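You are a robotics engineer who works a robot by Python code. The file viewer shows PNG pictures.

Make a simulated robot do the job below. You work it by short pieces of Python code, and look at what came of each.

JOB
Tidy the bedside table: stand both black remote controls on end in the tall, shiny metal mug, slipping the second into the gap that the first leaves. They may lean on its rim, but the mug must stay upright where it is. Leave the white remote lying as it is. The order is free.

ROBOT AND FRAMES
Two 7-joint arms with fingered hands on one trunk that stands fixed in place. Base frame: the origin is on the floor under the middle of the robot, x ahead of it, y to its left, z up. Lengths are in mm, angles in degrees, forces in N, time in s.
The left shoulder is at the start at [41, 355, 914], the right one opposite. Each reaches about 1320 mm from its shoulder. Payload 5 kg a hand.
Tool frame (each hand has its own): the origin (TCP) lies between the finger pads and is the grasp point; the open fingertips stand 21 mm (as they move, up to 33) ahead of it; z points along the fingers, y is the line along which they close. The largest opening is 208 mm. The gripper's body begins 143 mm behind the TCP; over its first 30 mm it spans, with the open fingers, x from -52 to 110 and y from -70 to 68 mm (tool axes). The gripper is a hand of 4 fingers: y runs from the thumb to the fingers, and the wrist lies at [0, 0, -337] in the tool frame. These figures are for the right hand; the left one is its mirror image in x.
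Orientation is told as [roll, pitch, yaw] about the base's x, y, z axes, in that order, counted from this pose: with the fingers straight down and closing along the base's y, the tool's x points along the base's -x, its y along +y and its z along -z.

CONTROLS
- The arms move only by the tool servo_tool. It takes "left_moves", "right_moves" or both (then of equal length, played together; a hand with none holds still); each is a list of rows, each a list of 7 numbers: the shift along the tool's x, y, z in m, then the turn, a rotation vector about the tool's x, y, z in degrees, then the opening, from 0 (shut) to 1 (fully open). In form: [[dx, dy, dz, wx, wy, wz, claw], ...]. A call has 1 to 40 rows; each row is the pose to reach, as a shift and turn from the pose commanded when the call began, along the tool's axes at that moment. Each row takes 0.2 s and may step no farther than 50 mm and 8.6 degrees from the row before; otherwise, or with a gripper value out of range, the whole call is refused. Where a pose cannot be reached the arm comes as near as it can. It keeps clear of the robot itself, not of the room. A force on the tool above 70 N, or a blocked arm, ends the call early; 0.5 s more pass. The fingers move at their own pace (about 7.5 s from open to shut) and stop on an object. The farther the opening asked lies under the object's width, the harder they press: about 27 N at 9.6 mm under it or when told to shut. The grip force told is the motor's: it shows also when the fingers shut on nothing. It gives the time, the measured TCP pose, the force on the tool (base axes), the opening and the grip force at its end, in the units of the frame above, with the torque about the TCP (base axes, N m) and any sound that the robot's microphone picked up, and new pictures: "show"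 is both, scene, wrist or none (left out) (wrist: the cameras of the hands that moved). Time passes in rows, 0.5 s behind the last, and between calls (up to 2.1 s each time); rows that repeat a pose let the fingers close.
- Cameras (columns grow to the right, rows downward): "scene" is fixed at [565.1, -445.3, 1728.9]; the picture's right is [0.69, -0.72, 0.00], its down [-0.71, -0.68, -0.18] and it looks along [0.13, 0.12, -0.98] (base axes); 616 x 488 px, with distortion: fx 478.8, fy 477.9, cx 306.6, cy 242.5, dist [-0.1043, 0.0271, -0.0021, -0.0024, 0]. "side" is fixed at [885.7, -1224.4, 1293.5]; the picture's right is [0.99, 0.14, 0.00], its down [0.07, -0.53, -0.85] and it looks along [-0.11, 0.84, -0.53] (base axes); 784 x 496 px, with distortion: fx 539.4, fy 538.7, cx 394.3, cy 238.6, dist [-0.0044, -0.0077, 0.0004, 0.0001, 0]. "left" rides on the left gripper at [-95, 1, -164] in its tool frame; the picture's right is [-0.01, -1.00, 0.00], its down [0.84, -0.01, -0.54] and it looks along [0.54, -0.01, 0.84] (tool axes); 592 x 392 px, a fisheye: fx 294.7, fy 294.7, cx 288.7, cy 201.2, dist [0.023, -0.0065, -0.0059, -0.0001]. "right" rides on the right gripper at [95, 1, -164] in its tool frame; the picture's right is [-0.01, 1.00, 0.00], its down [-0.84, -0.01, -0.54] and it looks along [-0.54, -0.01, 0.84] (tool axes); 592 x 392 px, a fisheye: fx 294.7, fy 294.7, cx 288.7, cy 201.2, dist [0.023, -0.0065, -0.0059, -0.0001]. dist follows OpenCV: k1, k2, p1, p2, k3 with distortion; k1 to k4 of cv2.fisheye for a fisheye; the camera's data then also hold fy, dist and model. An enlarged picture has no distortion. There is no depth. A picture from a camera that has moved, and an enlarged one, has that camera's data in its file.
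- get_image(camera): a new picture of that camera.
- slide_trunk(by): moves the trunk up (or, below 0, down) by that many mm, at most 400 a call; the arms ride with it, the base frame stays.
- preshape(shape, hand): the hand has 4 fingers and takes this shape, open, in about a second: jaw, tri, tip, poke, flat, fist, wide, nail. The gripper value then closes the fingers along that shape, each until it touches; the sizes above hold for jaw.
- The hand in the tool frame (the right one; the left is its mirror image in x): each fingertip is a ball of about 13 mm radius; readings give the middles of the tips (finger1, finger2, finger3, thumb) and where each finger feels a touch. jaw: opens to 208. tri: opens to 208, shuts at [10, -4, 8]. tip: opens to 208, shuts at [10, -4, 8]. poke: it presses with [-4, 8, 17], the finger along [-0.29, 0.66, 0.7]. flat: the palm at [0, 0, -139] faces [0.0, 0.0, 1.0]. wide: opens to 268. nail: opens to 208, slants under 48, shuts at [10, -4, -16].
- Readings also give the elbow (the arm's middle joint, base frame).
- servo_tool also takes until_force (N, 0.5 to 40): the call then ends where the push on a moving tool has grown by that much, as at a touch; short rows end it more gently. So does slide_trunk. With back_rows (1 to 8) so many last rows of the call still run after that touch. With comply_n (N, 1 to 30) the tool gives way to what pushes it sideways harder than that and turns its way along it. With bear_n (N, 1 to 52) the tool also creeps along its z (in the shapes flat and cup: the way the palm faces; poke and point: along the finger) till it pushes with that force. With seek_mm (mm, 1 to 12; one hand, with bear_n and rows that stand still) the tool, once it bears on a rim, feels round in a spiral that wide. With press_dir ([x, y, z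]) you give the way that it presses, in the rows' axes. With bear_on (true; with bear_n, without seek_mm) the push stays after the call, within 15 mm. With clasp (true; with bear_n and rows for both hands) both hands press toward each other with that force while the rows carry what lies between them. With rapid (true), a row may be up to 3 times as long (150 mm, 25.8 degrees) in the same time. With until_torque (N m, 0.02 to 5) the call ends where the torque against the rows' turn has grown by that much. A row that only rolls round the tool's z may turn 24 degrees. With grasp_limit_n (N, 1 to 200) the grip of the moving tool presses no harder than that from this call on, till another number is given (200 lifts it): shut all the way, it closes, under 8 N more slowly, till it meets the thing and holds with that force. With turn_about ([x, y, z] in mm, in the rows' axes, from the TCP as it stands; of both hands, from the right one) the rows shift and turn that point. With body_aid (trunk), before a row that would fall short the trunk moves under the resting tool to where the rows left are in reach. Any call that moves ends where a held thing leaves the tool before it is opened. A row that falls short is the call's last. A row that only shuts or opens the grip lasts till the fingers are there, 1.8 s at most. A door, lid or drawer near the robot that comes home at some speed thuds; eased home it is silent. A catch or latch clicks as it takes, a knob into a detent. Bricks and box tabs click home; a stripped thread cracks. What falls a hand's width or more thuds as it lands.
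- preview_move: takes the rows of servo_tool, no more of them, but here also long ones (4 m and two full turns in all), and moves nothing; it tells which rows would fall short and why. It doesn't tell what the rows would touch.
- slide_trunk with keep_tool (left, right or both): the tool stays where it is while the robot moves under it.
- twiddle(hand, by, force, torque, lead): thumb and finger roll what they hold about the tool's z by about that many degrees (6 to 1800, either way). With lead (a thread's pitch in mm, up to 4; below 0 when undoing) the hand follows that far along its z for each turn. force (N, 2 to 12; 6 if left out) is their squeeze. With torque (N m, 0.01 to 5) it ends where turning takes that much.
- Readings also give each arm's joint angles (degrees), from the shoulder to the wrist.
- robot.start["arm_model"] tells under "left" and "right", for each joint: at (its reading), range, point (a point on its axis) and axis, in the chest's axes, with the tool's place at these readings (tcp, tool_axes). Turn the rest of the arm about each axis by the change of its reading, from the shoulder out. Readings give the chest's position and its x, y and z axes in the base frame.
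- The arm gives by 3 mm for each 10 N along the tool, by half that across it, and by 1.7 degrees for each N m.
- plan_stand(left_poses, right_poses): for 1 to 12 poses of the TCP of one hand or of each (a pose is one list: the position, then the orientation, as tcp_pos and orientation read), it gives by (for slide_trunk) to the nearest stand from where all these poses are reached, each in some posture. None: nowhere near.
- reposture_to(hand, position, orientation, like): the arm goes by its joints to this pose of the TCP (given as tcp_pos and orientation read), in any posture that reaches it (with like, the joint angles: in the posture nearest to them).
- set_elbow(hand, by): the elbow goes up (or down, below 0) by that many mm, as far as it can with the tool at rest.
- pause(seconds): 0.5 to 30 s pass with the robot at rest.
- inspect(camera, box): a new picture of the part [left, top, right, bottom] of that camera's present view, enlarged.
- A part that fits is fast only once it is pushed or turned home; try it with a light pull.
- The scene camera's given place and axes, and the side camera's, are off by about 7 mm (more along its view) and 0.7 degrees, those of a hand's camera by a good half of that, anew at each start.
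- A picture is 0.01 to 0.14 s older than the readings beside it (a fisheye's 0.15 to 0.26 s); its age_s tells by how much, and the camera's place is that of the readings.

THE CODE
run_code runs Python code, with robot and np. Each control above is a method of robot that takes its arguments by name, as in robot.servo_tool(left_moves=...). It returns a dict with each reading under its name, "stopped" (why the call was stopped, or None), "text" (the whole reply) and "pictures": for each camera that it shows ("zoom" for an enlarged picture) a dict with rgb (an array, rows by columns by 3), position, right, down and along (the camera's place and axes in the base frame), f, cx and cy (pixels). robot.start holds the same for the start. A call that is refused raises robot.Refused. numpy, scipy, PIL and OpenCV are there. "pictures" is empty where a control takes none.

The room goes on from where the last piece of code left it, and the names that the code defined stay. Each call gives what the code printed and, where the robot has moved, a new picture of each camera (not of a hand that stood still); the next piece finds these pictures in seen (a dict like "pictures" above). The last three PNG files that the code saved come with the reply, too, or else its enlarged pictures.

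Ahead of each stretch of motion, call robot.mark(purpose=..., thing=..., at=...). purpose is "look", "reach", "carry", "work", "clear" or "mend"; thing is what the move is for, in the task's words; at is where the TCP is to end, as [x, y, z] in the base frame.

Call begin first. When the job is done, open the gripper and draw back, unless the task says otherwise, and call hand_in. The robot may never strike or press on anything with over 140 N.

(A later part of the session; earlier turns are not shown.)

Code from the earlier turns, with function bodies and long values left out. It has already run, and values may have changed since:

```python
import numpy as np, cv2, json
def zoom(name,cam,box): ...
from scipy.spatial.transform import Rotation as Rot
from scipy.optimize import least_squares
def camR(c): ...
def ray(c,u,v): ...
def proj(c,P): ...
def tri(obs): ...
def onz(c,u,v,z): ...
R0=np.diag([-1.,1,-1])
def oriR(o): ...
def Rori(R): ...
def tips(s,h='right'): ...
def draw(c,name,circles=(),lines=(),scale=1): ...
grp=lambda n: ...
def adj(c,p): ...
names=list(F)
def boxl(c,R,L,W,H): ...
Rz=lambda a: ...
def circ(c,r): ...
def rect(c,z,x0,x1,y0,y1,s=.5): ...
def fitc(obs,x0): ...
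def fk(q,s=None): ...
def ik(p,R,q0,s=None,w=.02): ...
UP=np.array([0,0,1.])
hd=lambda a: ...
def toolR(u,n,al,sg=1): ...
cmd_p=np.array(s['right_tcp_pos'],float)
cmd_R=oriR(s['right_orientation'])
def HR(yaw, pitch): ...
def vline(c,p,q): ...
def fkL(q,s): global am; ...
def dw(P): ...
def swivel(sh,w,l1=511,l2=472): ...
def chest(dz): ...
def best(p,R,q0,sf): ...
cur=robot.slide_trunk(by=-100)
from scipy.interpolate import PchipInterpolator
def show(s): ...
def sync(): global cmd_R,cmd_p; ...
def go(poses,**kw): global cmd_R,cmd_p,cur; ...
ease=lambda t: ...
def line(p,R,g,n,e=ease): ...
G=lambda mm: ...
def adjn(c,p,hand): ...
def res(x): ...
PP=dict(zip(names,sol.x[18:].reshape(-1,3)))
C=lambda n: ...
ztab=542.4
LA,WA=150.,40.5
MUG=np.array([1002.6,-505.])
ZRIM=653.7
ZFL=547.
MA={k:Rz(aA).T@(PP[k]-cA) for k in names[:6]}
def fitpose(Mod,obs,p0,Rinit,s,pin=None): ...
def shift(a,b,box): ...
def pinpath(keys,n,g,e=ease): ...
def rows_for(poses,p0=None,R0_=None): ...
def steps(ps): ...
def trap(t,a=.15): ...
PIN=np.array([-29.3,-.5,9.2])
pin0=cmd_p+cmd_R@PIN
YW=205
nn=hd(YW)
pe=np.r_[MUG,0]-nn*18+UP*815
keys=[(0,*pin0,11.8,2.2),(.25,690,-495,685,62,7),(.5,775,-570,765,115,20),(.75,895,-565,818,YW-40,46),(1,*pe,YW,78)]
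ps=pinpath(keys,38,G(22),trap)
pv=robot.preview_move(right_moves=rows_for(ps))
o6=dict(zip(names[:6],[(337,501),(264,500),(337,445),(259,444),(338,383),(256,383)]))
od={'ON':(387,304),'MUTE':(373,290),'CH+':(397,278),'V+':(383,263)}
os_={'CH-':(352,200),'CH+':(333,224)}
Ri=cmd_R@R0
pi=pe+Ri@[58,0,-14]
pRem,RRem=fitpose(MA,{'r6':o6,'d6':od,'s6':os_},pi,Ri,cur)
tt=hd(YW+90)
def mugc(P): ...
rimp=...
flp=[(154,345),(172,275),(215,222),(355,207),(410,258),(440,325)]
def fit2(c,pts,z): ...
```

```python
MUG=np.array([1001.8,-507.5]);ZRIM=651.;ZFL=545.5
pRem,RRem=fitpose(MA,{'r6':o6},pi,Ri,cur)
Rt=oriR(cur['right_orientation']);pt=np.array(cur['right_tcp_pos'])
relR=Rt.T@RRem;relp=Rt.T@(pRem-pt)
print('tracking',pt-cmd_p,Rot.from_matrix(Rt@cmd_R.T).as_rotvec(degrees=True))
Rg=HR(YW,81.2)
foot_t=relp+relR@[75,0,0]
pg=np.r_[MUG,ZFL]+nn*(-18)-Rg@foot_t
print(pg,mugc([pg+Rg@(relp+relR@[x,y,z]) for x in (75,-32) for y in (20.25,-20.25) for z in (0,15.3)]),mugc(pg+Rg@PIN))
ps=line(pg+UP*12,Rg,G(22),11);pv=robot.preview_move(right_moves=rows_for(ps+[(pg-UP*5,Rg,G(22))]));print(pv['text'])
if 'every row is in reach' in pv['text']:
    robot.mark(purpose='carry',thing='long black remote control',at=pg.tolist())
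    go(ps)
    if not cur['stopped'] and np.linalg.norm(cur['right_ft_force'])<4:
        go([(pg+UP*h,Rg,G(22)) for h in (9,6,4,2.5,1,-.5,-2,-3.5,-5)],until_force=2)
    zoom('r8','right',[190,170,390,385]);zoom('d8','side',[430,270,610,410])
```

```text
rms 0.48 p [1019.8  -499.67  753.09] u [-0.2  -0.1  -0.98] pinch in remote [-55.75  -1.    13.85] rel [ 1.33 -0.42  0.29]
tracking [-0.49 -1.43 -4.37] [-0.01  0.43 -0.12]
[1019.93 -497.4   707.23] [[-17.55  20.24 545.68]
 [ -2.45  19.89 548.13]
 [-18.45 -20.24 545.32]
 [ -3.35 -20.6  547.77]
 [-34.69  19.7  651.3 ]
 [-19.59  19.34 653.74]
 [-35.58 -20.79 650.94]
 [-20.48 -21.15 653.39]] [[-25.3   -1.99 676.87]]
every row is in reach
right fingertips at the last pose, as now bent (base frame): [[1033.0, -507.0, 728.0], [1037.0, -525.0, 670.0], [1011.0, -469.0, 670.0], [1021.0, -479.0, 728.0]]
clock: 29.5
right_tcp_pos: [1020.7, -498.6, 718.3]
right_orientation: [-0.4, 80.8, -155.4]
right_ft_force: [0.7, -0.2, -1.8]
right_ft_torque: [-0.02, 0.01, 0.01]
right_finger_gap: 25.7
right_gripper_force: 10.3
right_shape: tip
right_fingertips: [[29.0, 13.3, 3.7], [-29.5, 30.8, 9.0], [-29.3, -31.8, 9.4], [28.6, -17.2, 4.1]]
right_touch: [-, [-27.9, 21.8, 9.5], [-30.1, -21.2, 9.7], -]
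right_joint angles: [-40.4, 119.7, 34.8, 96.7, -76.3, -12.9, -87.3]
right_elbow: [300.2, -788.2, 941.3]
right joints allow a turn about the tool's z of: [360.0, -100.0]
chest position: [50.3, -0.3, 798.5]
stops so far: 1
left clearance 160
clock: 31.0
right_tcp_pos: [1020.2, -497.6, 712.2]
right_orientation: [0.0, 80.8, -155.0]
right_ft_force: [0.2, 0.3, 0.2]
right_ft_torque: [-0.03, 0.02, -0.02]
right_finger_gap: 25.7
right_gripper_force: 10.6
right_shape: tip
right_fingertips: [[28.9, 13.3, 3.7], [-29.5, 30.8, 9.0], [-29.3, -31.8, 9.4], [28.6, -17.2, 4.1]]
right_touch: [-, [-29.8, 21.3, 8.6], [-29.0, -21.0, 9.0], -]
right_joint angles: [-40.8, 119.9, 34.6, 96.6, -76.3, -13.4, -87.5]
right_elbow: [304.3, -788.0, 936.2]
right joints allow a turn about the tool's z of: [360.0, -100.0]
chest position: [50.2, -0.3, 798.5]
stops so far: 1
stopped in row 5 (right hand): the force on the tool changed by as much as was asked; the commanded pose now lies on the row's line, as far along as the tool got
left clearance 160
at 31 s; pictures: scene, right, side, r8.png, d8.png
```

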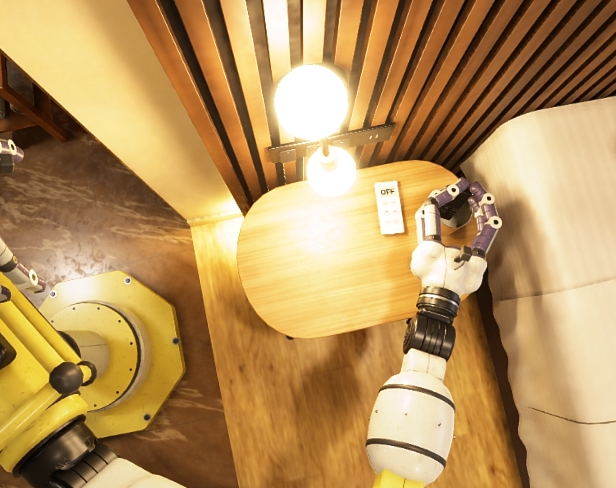

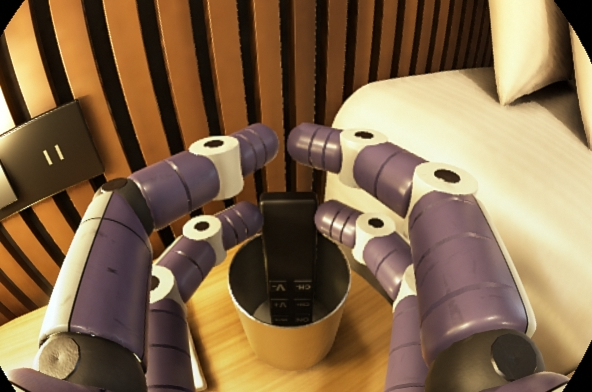

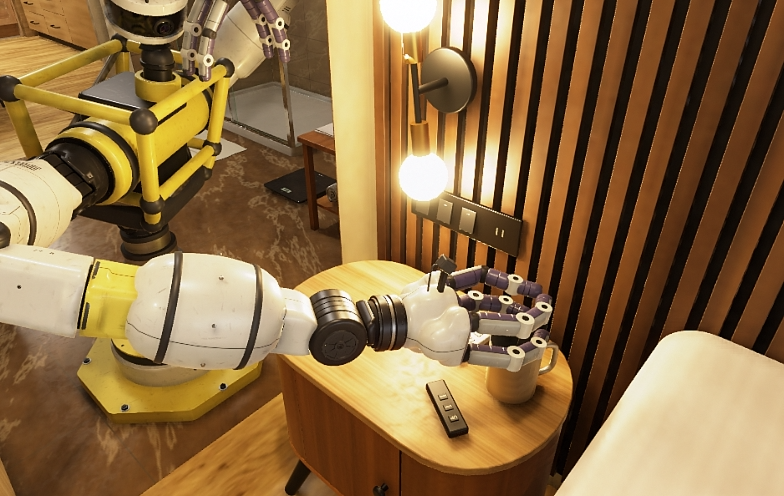

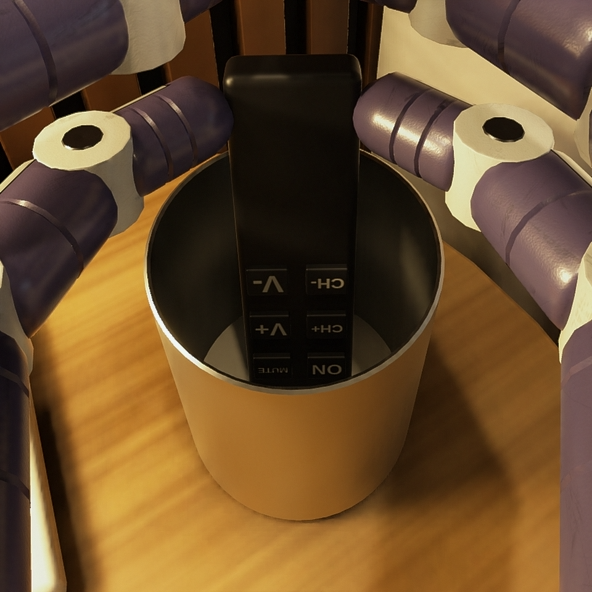

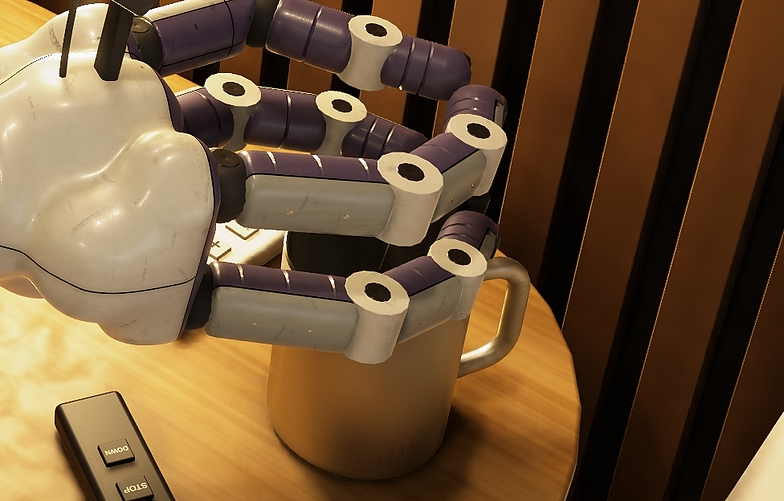

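```python
sPlaceA=cur
zz=PP['UP'][2]-5.4
QB=np.array([onz(C('sB'),*p,zz) for p in [(177,152),(443,241),(419,322),(153,233)]]);print(QB.mean(0),[np.linalg.norm(QB[i]-QB[i-1]) for i in range(4)])
aB=PP['DOWN']-PP['UP'];aB=np.degrees(np.arctan2(aB[1],aB[0]));uB=hd(aB);cB=np.r_[QB.mean(0)[:2],ztab];LB,WB=114.,35.5
MB={k:Rz(aB).T@(PP[k]-cB) for k in names[6:9]};print(aB,MB)
def handpts(p,R,gap):
    out=[]
    for x in (29,-29):
        for sg in (1,-1):
            k=np.array([[x,sg*(gap/2+13),8],[x,sg*(gap/2*.85+41),-20],[x,sg*(gap/4+66),-70],[x,sg*62,-140]])
            for a,b in zip(k,k[1:]):out+=list(np.linspace(a,b,8))
    return np.array(out)@R.T+p
def clear(P,withA=True):
    m=mugc(P);r=np.hypot(m[:,0],m[:,1])
    d=np.hypot(np.maximum(abs(r-44.8)-1.3,0),np.maximum(m[:,2]-ZRIM-1,0))
    dA=np.linalg.norm(np.maximum(abs(m-[-36,0,670])-[13,21,30],0),axis=1)
    return round(d.min()-14,1),round(dA.min()-14,1)
pin0=cmd_p+cmd_R@PIN;pinB=cB-uB*(LB/2-10)+UP*13;print(pin0,pinB)
keys=[(0,*pin0,205,80.8),(.18,*(pin0+nn*50+UP*12),205,79),(.45,930,-570,700,180,55),(.75,912,-612,668,137,20),(1,*(pinB+UP*50),aB,2)]
gB=G(54)
ps=pinpath(keys,22,gB,trap);print(steps(ps),[clear(handpts(p,R,54)) for p,R,_ in ps])
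ps=[(cmd_p,cmd_R,gB)]*3+ps
pv=robot.preview_move(right_moves=rows_for(ps+[(ps[-1][0]-UP*55,ps[-1][1],gB)]));print(pv['text'])
```

```text
[ 891.42 -576.69  555.13] [np.float64(35.55590944646503), np.float64(114.32128078818008), np.float64(35.378500985920596), np.float64(113.73965811517675)]
115.157818011657 {'DOWN': array([16.73, -0.23, 18.14]), 'STOP': array([-7.36, -0.4 , 18.14]), 'UP': array([-31.38,  -0.23,  18.13])}
[1023.97 -495.29  681.81] [ 911.4  -619.24  555.4 ]
(np.float64(16.607697092116087), np.float64(10.895128353155528)) [(np.float64(17.0), np.float64(3.5)), (np.float64(19.0), np.float64(4.6)), (np.float64(22.2), np.float64(11.5)), (np.float64(25.7), np.float64(24.2)), (np.float64(28.3), np.float64(37.8)), (np.float64(30.9), np.float64(50.1)), (np.float64(34.1), np.float64(60.7)), (np.float64(37.6), np.float64(67.5)), (np.float64(40.8), np.float64(69.4)), (np.float64(43.3), np.float64(69.8)), (np.float64(44.1), np.float64(68.6)), (np.float64(43.2), np.float64(67.9)), (np.float64(41.9), np.float64(69.3)), (np.float64(41.0), np.float64(68.3)), (np.float64(38.6), np.float64(72.7)), (np.float64(34.7), np.float64(75.5)), (np.float64(29.8), np.float64(70.0)), (np.float64(25.3), np.float64(65.3)), (np.float64(24.4), np.float64(64.5)), (np.float64(24.7), np.float64(66.8)), (np.float64(24.9), np.float64(68.5)), (np.float64(25.0), np.float64(69.1))]
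right hand would fall short: row 14, 15, 16, 17, 18, 19, 20, 21, 22, 23, 24, 25, 26 (row 14: joint 2, 7 at its end (1 is at the shoulder); short by 7.0 mm and 7.0 degrees; another posture of the arm reaches the last pose; with body_aid the robot looks for a place from which the rows are in reach)
right fingertips at the last pose, as now bent (base frame): [[924.0, -678.0, 556.0], [883.0, -633.0, 549.0], [939.0, -607.0, 550.0], [951.0, -665.0, 555.0]]
at 31 s; pictures: scene, side
```

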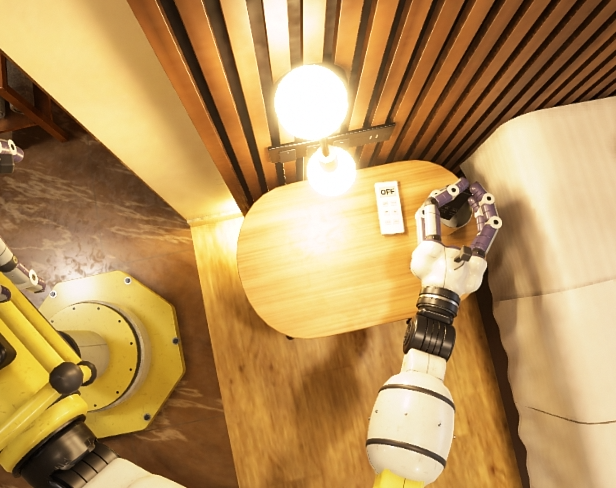

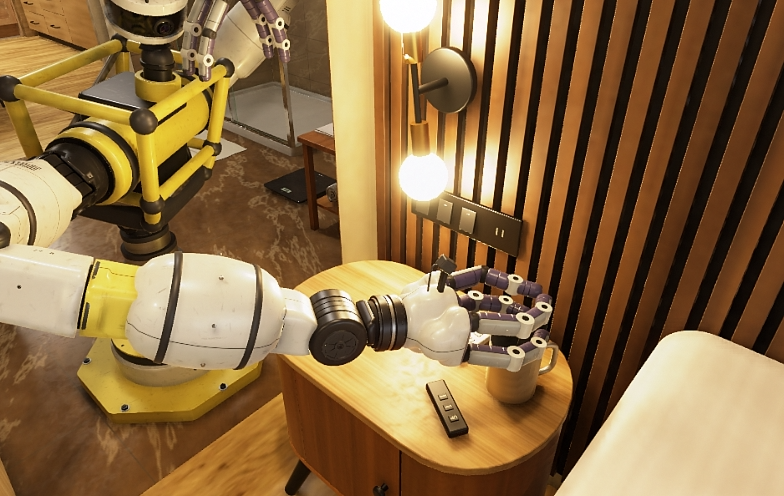

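```python
def resample(keys,g,dmax=22,amax=7.0,e=trap,nmin=1):
    k=np.array(keys,float);f=PchipInterpolator(k[:,0],k[:,1:]);ts=np.linspace(0,1,400);V=f(ts)
    Rs=Rot.from_matrix([HR(v[3],v[4]) for v in V])
    c=np.r_[0,np.cumsum(np.hypot(np.linalg.norm(np.diff(V[:,:3],axis=0),axis=1)/dmax,np.degrees((Rs[:-1].inv()*Rs[1:]).magnitude())/amax))]
    n=max(nmin,int(np.ceil(c[-1]/.85)))
    return pinpath(keys,n,g,lambda t:np.interp(e(t)*c[-1],c,ts))
cands={}
for nm,mid in {'a':[(.4,935,-590,735,207,72),(.62,905,-615,730,180,45),(.82,908,-620,680,138,18)],
               'b':[(.4,930,-600,720,205,75),(.62,900,-625,710,175,45),(.82,905,-622,670,135,18)],
               'c':[(.4,935,-580,750,212,74),(.62,905,-610,750,190,48),(.82,908,-620,690,142,18)]}.items():
    keys=[(0,*pin0,205,80.8),(.18,*(pin0+nn*48+UP*16),205,80)]+mid+[(1,*(pinB+UP*50),aB,2)]
    ps=resample(keys,gB,26,8.2);cands[nm]=ps
    print(nm,len(ps),steps(ps),min(clear(handpts(p,R,54))[0] for p,R,_ in ps))
    print(robot.preview_move(right_moves=rows_for(ps+[(ps[-1][0]-UP*h,ps[-1][1],gB) for h in (20,40,55)]))['text'])
    q=np.array(cur['right_joint angles'])
    for i,(p,R,_) in enumerate(ps):
        q,e=ik(p,R,q,cur,w=.1)
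        if i%3==0: J=fk(q,cur)[2];print(i,q.round(),round(e),J[3].round(),J[5].round())
```

```text
a 26 (np.float64(24.770483978930333), np.float64(8.018050880962468)) 17.0
every row is in reach
right fingertips at the last pose, as now bent (base frame): [[924.0, -678.0, 556.0], [883.0, -633.0, 549.0], [939.0, -607.0, 550.0], [951.0, -665.0, 555.0]]
0 [-40. 120.  34.  97. -76. -13. -88.] 0 [ 301. -788.  937.] [ 715. -639.  767.]
3 [-35. 114.  33. 102. -78.  -8. -89.] 0 [ 252. -815.  925.] [ 675. -659.  788.]
6 [ -13.  127.    2.  100. -109.  -21.  -45.] 0 [ 233. -762. 1058.] [ 653. -721.  848.]
9 [  -7.  145.  -11.  101. -114.  -18.  -22.] 0 [ 240. -654. 1173.] [ 642. -694.  930.]
12 [  -7.  145.   -8.  103. -162.   -6.   37.] 58 [ 236. -652. 1176.] [ 646. -662.  943.]
15 [ -10.  145.   -9.  102. -162.   -6.   52.] 139 [ 254. -653. 1167.] [ 652. -678.  915.]
18 [ -15.  145.  -11.   94. -162.  -19.   73.] 192 [ 285. -654. 1149.] [ 679. -725.  900.]
21 [ -26.  145.  -10.   76. -162.  -45.   98.] 201 [ 351. -653. 1101.] [ 747. -802.  892.]
24 [ -34.  145.   -8.   65. -162.  -58.  112.] 186 [ 393. -652. 1056.] [ 788. -833.  871.]
b 26 (np.float64(24.94112040487393), np.float64(7.968209966271335)) 17.3
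every row is in reach
right fingertips at the last pose, as now bent (base frame): [[924.0, -678.0, 556.0], [883.0, -633.0, 549.0], [939.0, -607.0, 550.0], [951.0, -665.0, 555.0]]
0 [-40. 120.  34.  97. -76. -13. -88.] 0 [ 301. -788.  937.] [ 715. -638.  767.]
3 [-35. 114.  33. 102. -78.  -8. -89.] 0 [ 252. -815.  926.] [ 676. -658.  787.]
6 [ -15.  120.    7.  101. -106.  -16.  -53.] 0 [ 216. -796. 1008.] [ 643. -719.  822.]
9 [  -6.  134.   -6.  104. -106.  -10.  -38.] 0 [ 209. -728. 1116.] [ 624. -701.  893.]
12 [ -8. 138.   4. 103. -79.  20. -50.] 0 [ 230. -694. 1143.] [ 660. -622.  963.]
15 [-16. 145.  13.  92. -67.  41. -41.] 0 [ 298. -641. 1151.] [ 740. -567. 1002.]
18 [-28. 145.  25.  78. -63.  63. -31.] 0 [ 368. -635. 1101.] [ 825. -558. 1011.]
21 [-40. 145.  33.  62. -56.  77. -25.] 0 [ 424. -631. 1039.] [ 892. -598.  989.]
24 [-46. 145.  36.  54. -51.  80. -22.] 0 [ 447. -630. 1002.] [ 917. -633.  955.]
c 27 (np.float64(24.901519744919494), np.float64(8.085137742239976)) 16.6
every row is in reach
right fingertips at the last pose, as now bent (base frame): [[924.0, -678.0, 556.0], [883.0, -633.0, 549.0], [939.0, -607.0, 550.0], [951.0, -665.0, 555.0]]
0 [-40. 120.  34.  97. -76. -13. -88.] 0 [ 301. -788.  937.] [ 715. -639.  767.]
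3 [-35. 114.  33. 102. -78.  -8. -89.] 0 [ 253. -814.  926.] [ 676. -658.  787.]
6 [ -14.  129.    0.   97. -113.  -28.  -41.] 0 [ 244. -751. 1068.] [ 663. -733.  851.]
9 [  -8.  145.  -12.   99. -118.  -27.  -20.] 0 [ 242. -655. 1171.] [ 646. -719.  937.]
12 [  -6.  145.   -8.  100. -162.  -13.   33.] 47 [ 232. -652. 1178.] [ 654. -678.  969.]
15 [  -9.  145.   -9.  100. -162.  -10.   47.] 127 [ 249. -653. 1170.] [ 657. -686.  935.]
18 [ -13.  145.  -10.   95. -162.  -19.   67.] 183 [ 278. -653. 1154.] [ 677. -722.  913.]
21 [ -23.  145.  -10.   80. -162.  -41.   91.] 202 [ 335. -653. 1114.] [ 733. -790.  901.]
24 [ -33.  145.   -9.   66. -162.  -57.  110.] 189 [ 388. -653. 1063.] [ 783. -831.  877.]
at 31 s; pictures: scene, side
```

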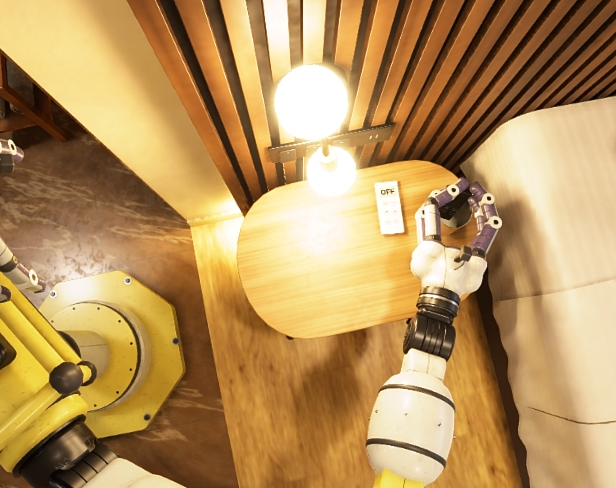

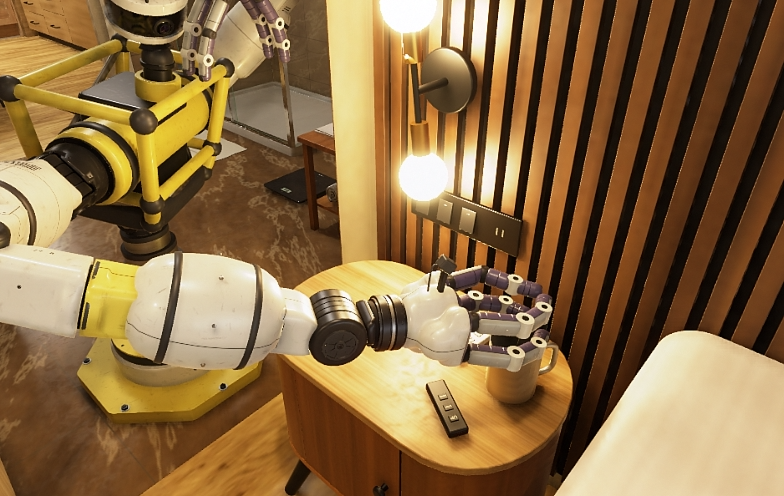

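```python
def sim(ps,q=None,pr=3):
    q=np.array(cur['right_joint angles']) if q is None else q;Q=[];E=[]
    for i,(p,R,_) in enumerate(ps):
        q,e=ik(p,R,q,cur,w=.1);Q.append(q);J=fk(q,cur)[2];E.append(J[3])
        if pr and i%pr==0: print(i,q.round(),round(e),J[3].round(),J[5].round())
    Q=np.array(Q);print('j5',Q[:,4].min().round(),Q[:,4].max().round(),'travel',abs(np.diff(Q,axis=0)).sum().round(),'elbow xmin',np.array(E)[:,0].min().round());return Q
for nm,mid in {'d':[(.42,940,-555,712,198,60),(.65,915,-590,695,168,35),(.83,910,-612,660,135,14)],
               'e':[(.42,940,-565,712,193,60),(.65,915,-595,695,163,35),(.83,910,-612,660,133,14)],
               'f':[(.42,940,-560,712,202,58),(.65,915,-595,695,170,33),(.83,910,-612,660,137,14)]}.items():
    keys=[(0,*pin0,205,80.8),(.18,*(pin0+nn*46+UP*16),205,77)]+mid+[(1,*(pinB+UP*50),aB,2)]
    ps=resample(keys,gB,26,8.2);cands[nm]=ps
    print(nm,len(ps),steps(ps),[clear(handpts(p,R,54)) [1] for p,R,_ in ps[:6]],min(clear(handpts(p,R,54))[0] for p,R,_ in ps))
    print(robot.preview_move(right_moves=rows_for(ps+[(ps[-1][0]-UP*h,ps[-1][1],gB) for h in (20,40,55)]))['text'].split('\n')[0]);sim(ps,pr=0)
```

```text
d 23 (np.float64(21.302785651642445), np.float64(7.623858702470612)) [np.float64(3.6), np.float64(6.7), np.float64(19.4), np.float64(40.0), np.float64(55.9), np.float64(69.4)] 17.6
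every row is in reach
j5 -82.0 -51.0 travel 386.0 elbow xmin 231.0
e 23 (np.float64(21.281821994706934), np.float64(7.61704322701833)) [np.float64(3.4), np.float64(6.2), np.float64(19.0), np.float64(39.6), np.float64(54.1), np.float64(66.6)] 17.6
every row is in reach
j5 -78.0 -51.0 travel 462.0 elbow xmin 242.0
f 23 (np.float64(21.563067406577012), np.float64(7.832600391661675)) [np.float64(3.5), np.float64(6.7), np.float64(19.8), np.float64(40.8), np.float64(56.9), np.float64(71.5)] 17.6
every row is in reach
j5 -79.0 -51.0 travel 372.0 elbow xmin 231.0
at 31 s; pictures: scene, side
```

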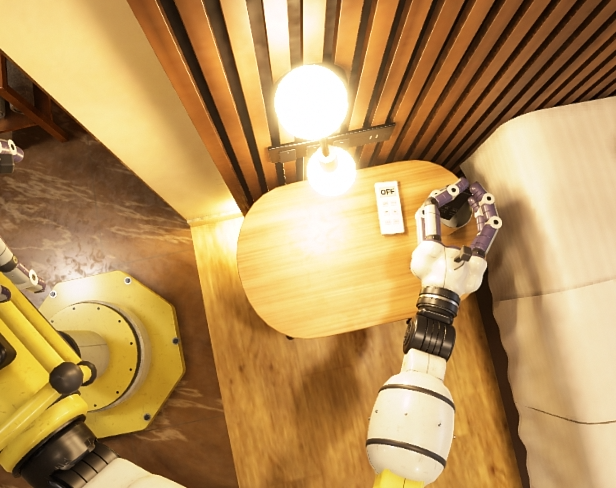

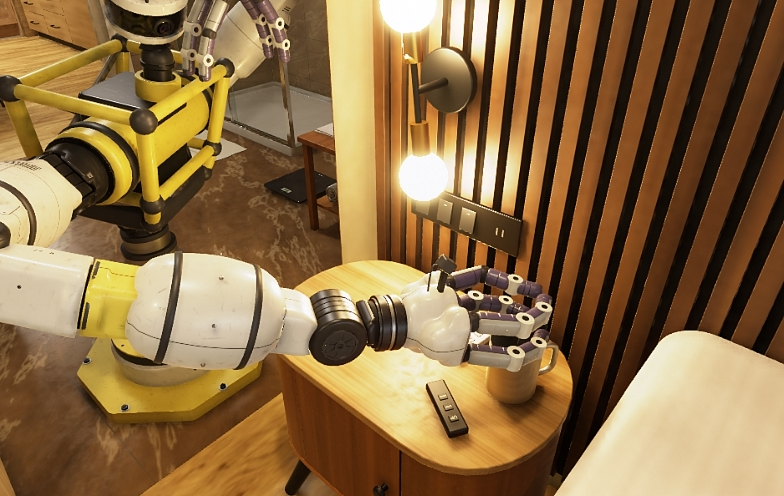

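```python
gB=G(56)
robot.mark(purpose='clear',thing='long black remote control',at=cmd_p.tolist())
go([(cmd_p,cmd_R,gB)]*2)
zoom('r9','right',[190,170,390,385])
ft=np.array(cur['right_fingertips'])
if ft[1,1]-ft[2,1]>76:
    ps=[(p,R,gB) for p,R,_ in cands['f']]
    robot.mark(purpose='reach',thing='short black remote control',at=ps[-1][0].tolist())
    go(ps)
    zoom('r10','right',[215,150,355,310]);zoom('d10','side',[400,280,610,450]);s10=cur
```

```text
clock: 32.1
right_tcp_pos: [1020.3, -498.5, 712.5]
right_orientation: [-0.4, 80.8, -155.4]
right_ft_force: [0.1, 0.2, -0.7]
right_mean force: [-0.07, -0.06, 0.23]
right_ft_torque: [-0.02, 0.01, 0.0]
right_finger_gap: 56.4
right_gripper_force: 0.1
right_shape: tip
right_fingertips: [[28.8, 40.0, 7.9], [-29.3, 41.1, 7.7], [-29.2, -40.5, 8.0], [29.1, -40.6, 8.0]]
right_joint angles: [-40.7, 119.7, 34.6, 96.6, -76.4, -13.3, -87.3]
right_elbow: [307.3, -787.5, 938.0]
right joints allow a turn about the tool's z of: [360.0, -100.0]
chest position: [50.2, -0.3, 798.5]
stops so far: 1
left clearance 160
clock: 37.2
right_tcp_pos: [922.1, -644.9, 612.9]
right_orientation: [0.3, 1.9, 115.1]
right_ft_force: [0.5, 0.2, -0.7]
right_ft_torque: [-0.02, 0.02, 0.01]
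right_finger_gap: 56.4
right_gripper_force: 0.1
right_shape: tip
right_fingertips: [[29.3, 41.0, 7.8], [-29.1, 39.9, 8.1], [-29.2, -40.5, 8.0], [29.1, -40.6, 8.0]]
right_joint angles: [-48.7, 142.6, 43.4, 54.0, -56.9, 83.2, -20.0]
right_elbow: [450.9, -644.3, 979.2]
right joints allow a turn about the tool's z of: [190.0, -150.0]
chest position: [50.9, 0.2, 799.2]
stops so far: 1
left clearance 159
at 37 s; pictures: scene, right, side, r9.png, r10.png, d10.png
```

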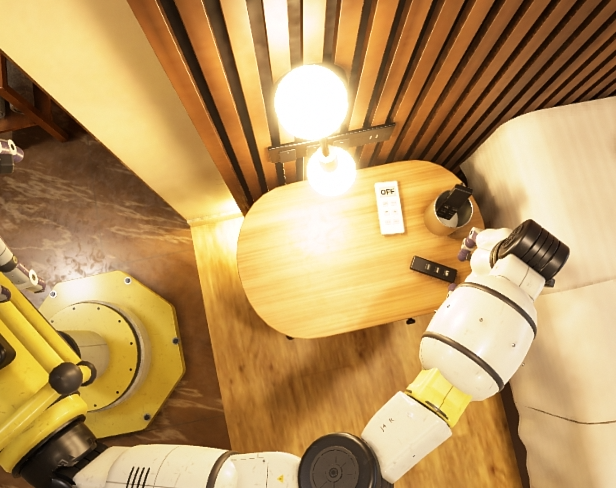

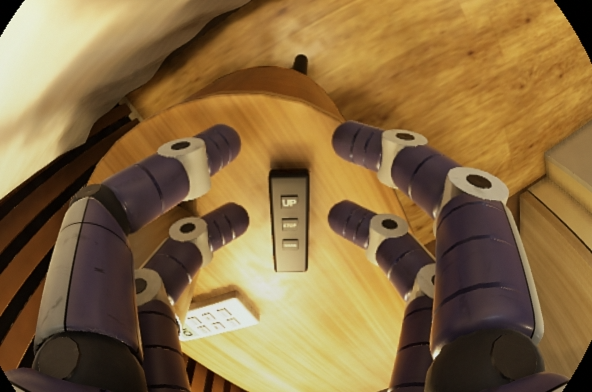

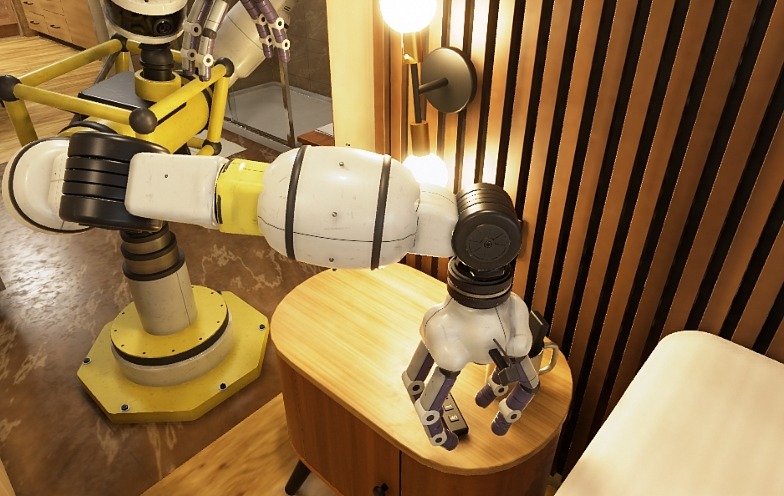

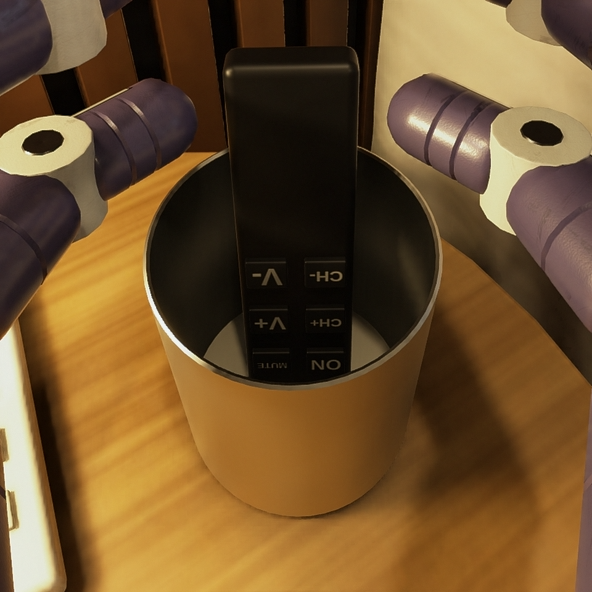

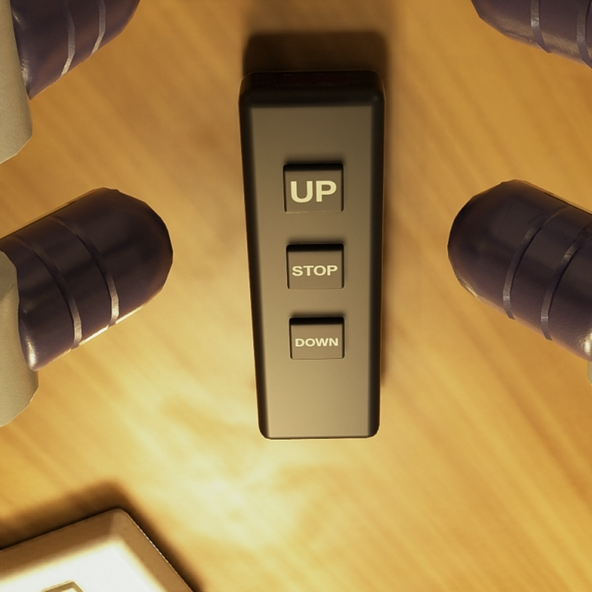

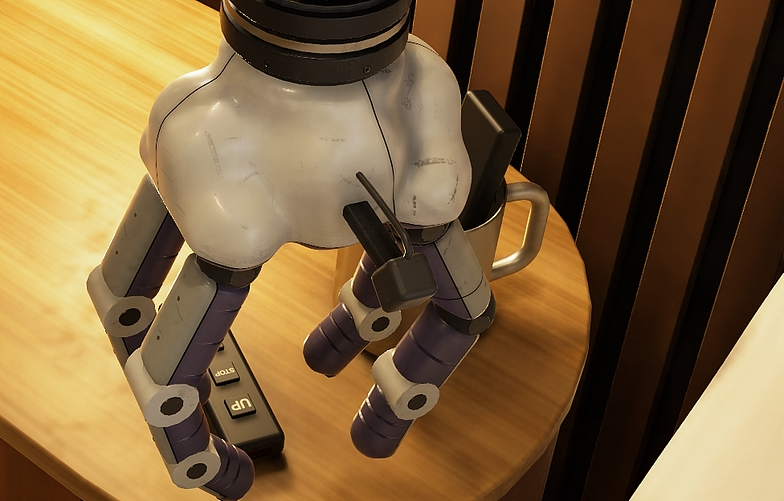

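```python
for z in (558.5,560.5):
    Q=np.array([onz(C('r10'),*p,z) for p in [(316.5,342),(315,270),(313,191)]]);print(Q-np.array([PP[k] for k in names[6:9]]),np.linalg.norm(Q[0]-Q[2]),np.degrees(np.arctan2(*(Q[0]-Q[2])[[1,0]])))
zoom('s10','scene',[400,165,500,245])
o9=dict(zip(names[:6],[(326,364),(272,365),(326,323),(269,324),(326,276),(266,276)]))
pA9,RA9=fitpose(MA,{'r9':o9},np.r_[MUG,620],RRem,sPlaceA)
print(mugc([pA9+RA9@[x,y,z] for x in (75,-30,-75) for y in (20.25,-20.25) for z in (0,15.3)]))
print(fit2(C('r9'),[(143,265),(158,210),(195,167),(360,146),(410,183),(435,228),(442,265),(425,325),(370,375),(292,389),(215,374),(160,325)],651))
draw(C('s10'),'o1',lines=boxl(pA9+RA9@[0,0,7.6],RA9,LA,WA,15.3),scale=1.5)
draw(C('r10'),'o2',lines=boxl(cB+UP*7.5,Rz(aB),LB,WB,15),scale=1.5)
```

```text
[[-0.72 -1.02 -2.04]
 [-0.95 -1.01 -2.04]
 [-0.74 -0.92 -2.03]] 48.01406666453862 115.17659242601692
[[-0.03 -2.51 -0.04]
 [-0.36 -2.31 -0.04]
 [-0.24 -2.02 -0.03]] 47.576988489844716 115.17659242601687
rms 0.42 p [1026.61 -495.07  624.44] u [-0.17 -0.08 -0.98] pinch in remote [-55.8   -0.56  13.15] rel [ 0.21 -1.56  0.31]
[[-13.69  19.87 550.88]
 [  1.34  19.81 553.73]
 [-13.8  -20.63 550.63]
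 [  1.24 -20.69 553.49]
 [-33.29  19.3  654.03]
 [-18.25  19.25 656.88]
 [-33.39 -21.2  653.79]
 [-18.36 -21.25 656.64]
 [-41.69  19.06 698.24]
 [-26.65  19.   701.09]
 [-41.79 -21.44 698.  ]
 [-26.76 -21.49 700.85]]
(array([1001.08, -506.37,   45.71]), np.float64(0.42))
at 37 s; pictures: s10.png, o1.png, o2.png
```

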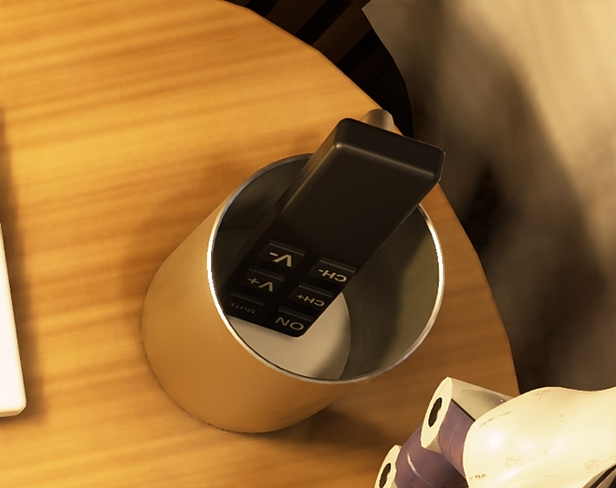

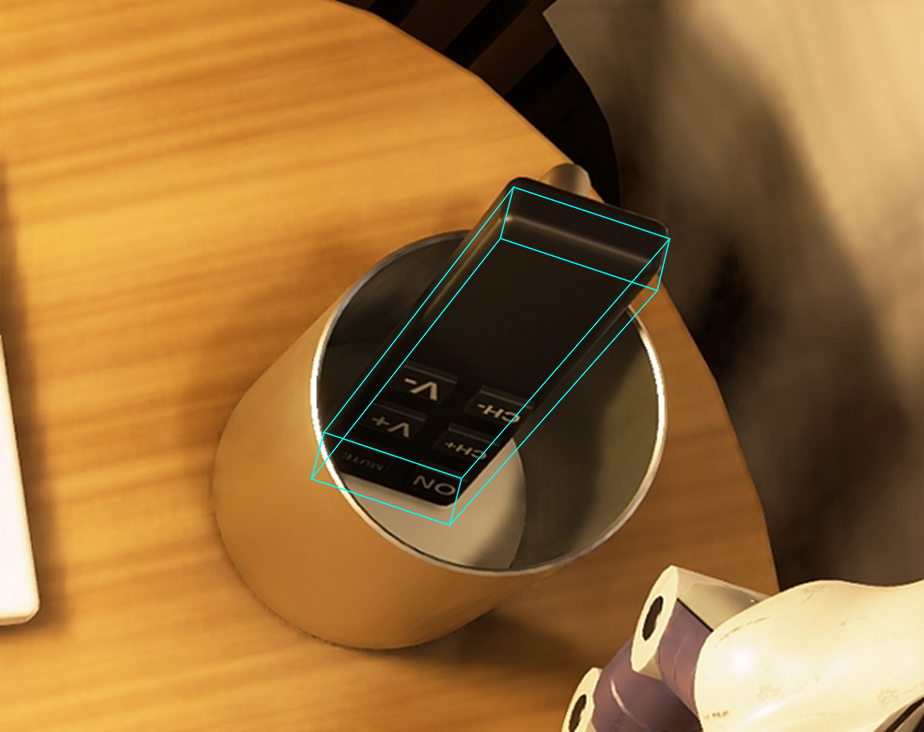

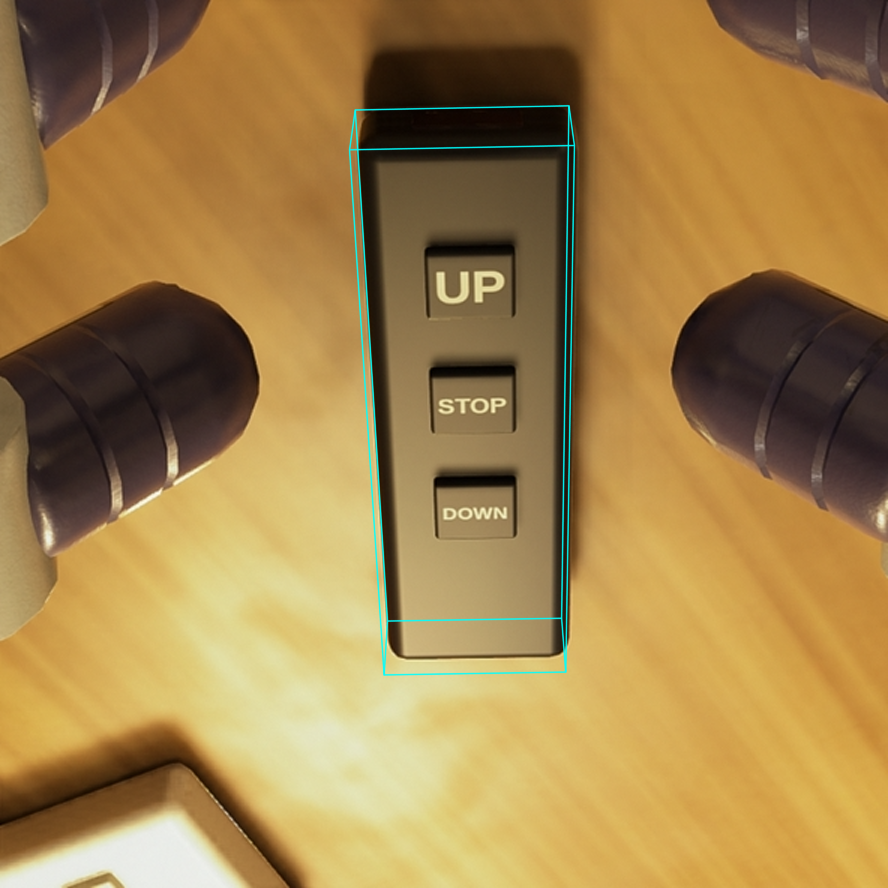

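```python
cB2=cB+[-.8,-1.1,-1.6];PIN=np.array([-29.2,-.3,8.1])
RB=HR(aB,2);pinB=cB2-uB*(LB/2-10.5)+UP*14.8;pB=pinB-RB@PIN;print(pB,clear(handpts(pB,RB,56)),cmd_p-cur['right_tcp_pos'])
robot.mark(purpose='reach',thing='short black remote control',at=pB.tolist())
ps=line(pB+UP*22,RB,G(52),3,lambda t:t)+[(pB+UP*h,RB,G(52)) for h in (17,12,8,5,3,1.5,0,-1.5,-3,-4.5)]
go(ps,until_force=3)
zoom('r11','right',[215,170,365,340]);s11=cur
```

```text
[ 922.4  -646.17  564.71] (np.float64(18.8), np.float64(69.8)) [ 1.16 -0.76  2.72]
clock: 40.7
right_tcp_pos: [921.1, -647.3, 564.6]
right_orientation: [0.1, 2.0, 115.2]
right_ft_force: [-0.7, -0.7, 1.3]
right_ft_torque: [0.0, 0.07, 0.0]
right_finger_gap: 52.9
right_gripper_force: 0.0
right_shape: tip
right_fingertips: [[29.2, 38.3, 8.2], [-28.8, 39.2, 8.4], [-29.4, -38.8, 7.6], [28.4, -38.7, 7.5]]
right_touch: [-, [-36.8, 36.7, 24.2], -, -]
right_joint angles: [-51.0, 141.4, 43.4, 56.3, -58.1, 79.6, -19.0]
right_elbow: [452.2, -653.9, 961.3]
right joints allow a turn about the tool's z of: [190.0, -150.0]
chest position: [50.9, 0.2, 799.0]
stops so far: 1
stopped in row 12 (right hand): the force on the tool changed by as much as was asked; the commanded pose now lies on the row's line, as far along as the tool got
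left clearance 159
at 41 s; pictures: scene, right, side, r11.png
```

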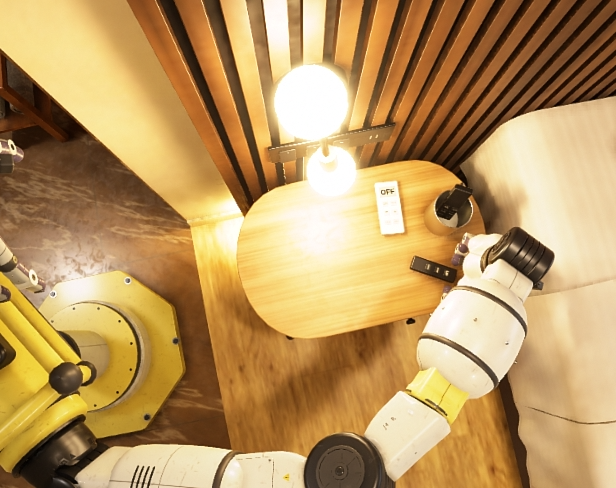

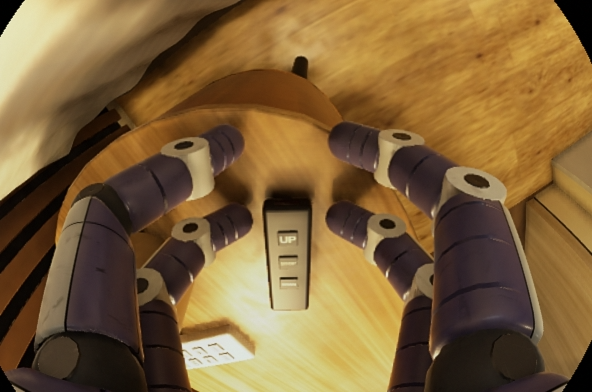

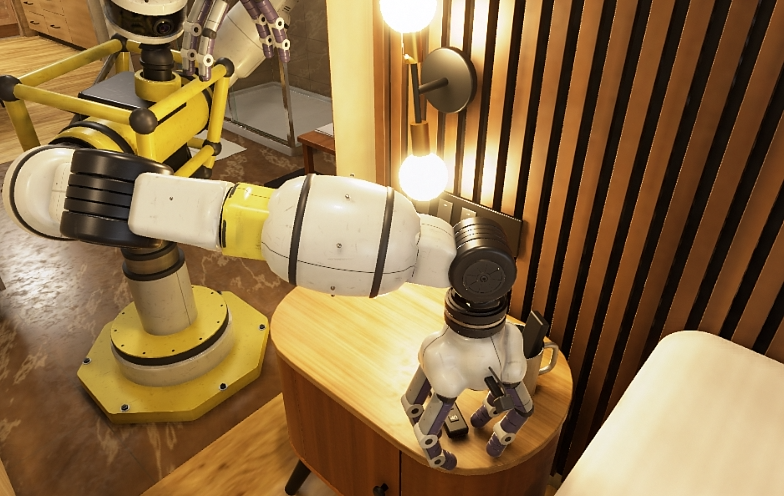

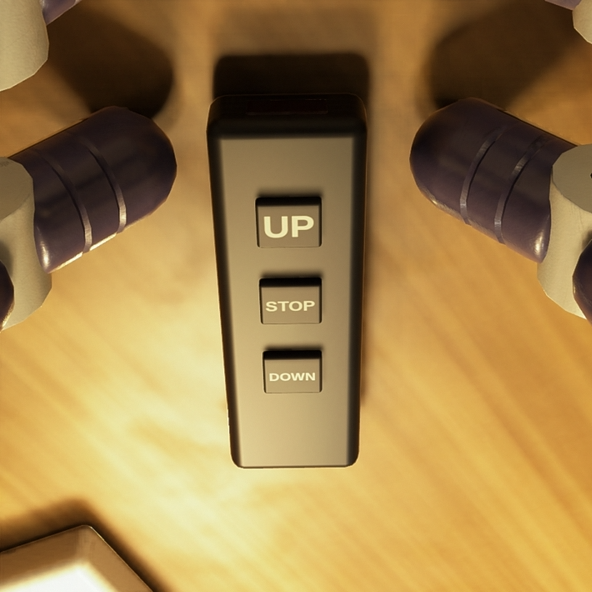

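```python
pq=cmd_p+cmd_R@[-1.2,-1.2,0]
go([(pq,cmd_R,G(45)),(pq,cmd_R,G(17)),(pq,cmd_R,G(17)),(pq,cmd_R,G(17))])
zoom('r12','right',[215,170,365,340])
ft=np.array(cur['right_fingertips'])
if 54<ft[1,1]-ft[2,1]<63 and cur['right_gripper_force']>5:
    robot.mark(purpose='carry',thing='short black remote control',at=[980,-517,700])
    go([(cmd_p+UP*h-hd(55)*h*.2,cmd_R,G(17)) for h in (3,9,17,26,35)])
    zoom('r13','right',[215,170,365,340]);zoom('s13','scene',[385,225,485,305])
```

```text
clock: 46.7
right_tcp_pos: [923.4, -645.5, 564.2]
right_orientation: [0.1, 2.0, 115.2]
right_ft_force: [0.1, 0.4, 0.8]
right_mean force: [0.03, 0.05, 1.0]
right_ft_torque: [0.06, 0.02, 0.0]
right_finger_gap: 38.0
right_gripper_force: 19.3
right_shape: tip
right_fingertips: [[29.3, 16.2, 3.3], [-29.2, 27.4, 6.5], [-29.7, -28.8, 6.4], [28.7, -23.5, 3.6]]
right_touch: [-, [-29.4, 17.1, 6.8], [-29.9, -18.3, 7.1], -]
right_joint angles: [-51.1, 141.5, 43.4, 56.2, -58.0, 79.6, -19.0]
right_elbow: [451.1, -651.4, 964.5]
right joints allow a turn about the tool's z of: [190.0, -150.0]
chest position: [50.8, 0.2, 799.0]
stops so far: 1
left clearance 159
clock: 49.1
right_tcp_pos: [917.7, -651.3, 598.0]
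right_orientation: [0.2, 1.9, 115.2]
right_ft_force: [1.0, 0.3, -1.1]
right_ft_torque: [-0.04, -0.01, 0.01]
right_finger_gap: 37.0
right_gripper_force: 14.3
right_shape: tip
right_fingertips: [[28.5, 13.0, 1.0], [-28.6, 26.6, 6.7], [-29.0, -27.5, 6.6], [28.4, -19.9, 2.7]]
right_touch: [-, [-29.5, 16.3, 9.4], [-29.0, -18.8, 9.5], -]
right_joint angles: [-48.7, 141.5, 42.9, 56.0, -57.6, 81.6, -19.5]
right_elbow: [443.5, -652.9, 977.8]
right joints allow a turn about the tool's z of: [190.0, -150.0]
chest position: [51.1, 0.1, 798.9]
stops so far: 1
left clearance 158
at 51 s; pictures: scene, right, side, r12.png, r13.png, s13.png
```

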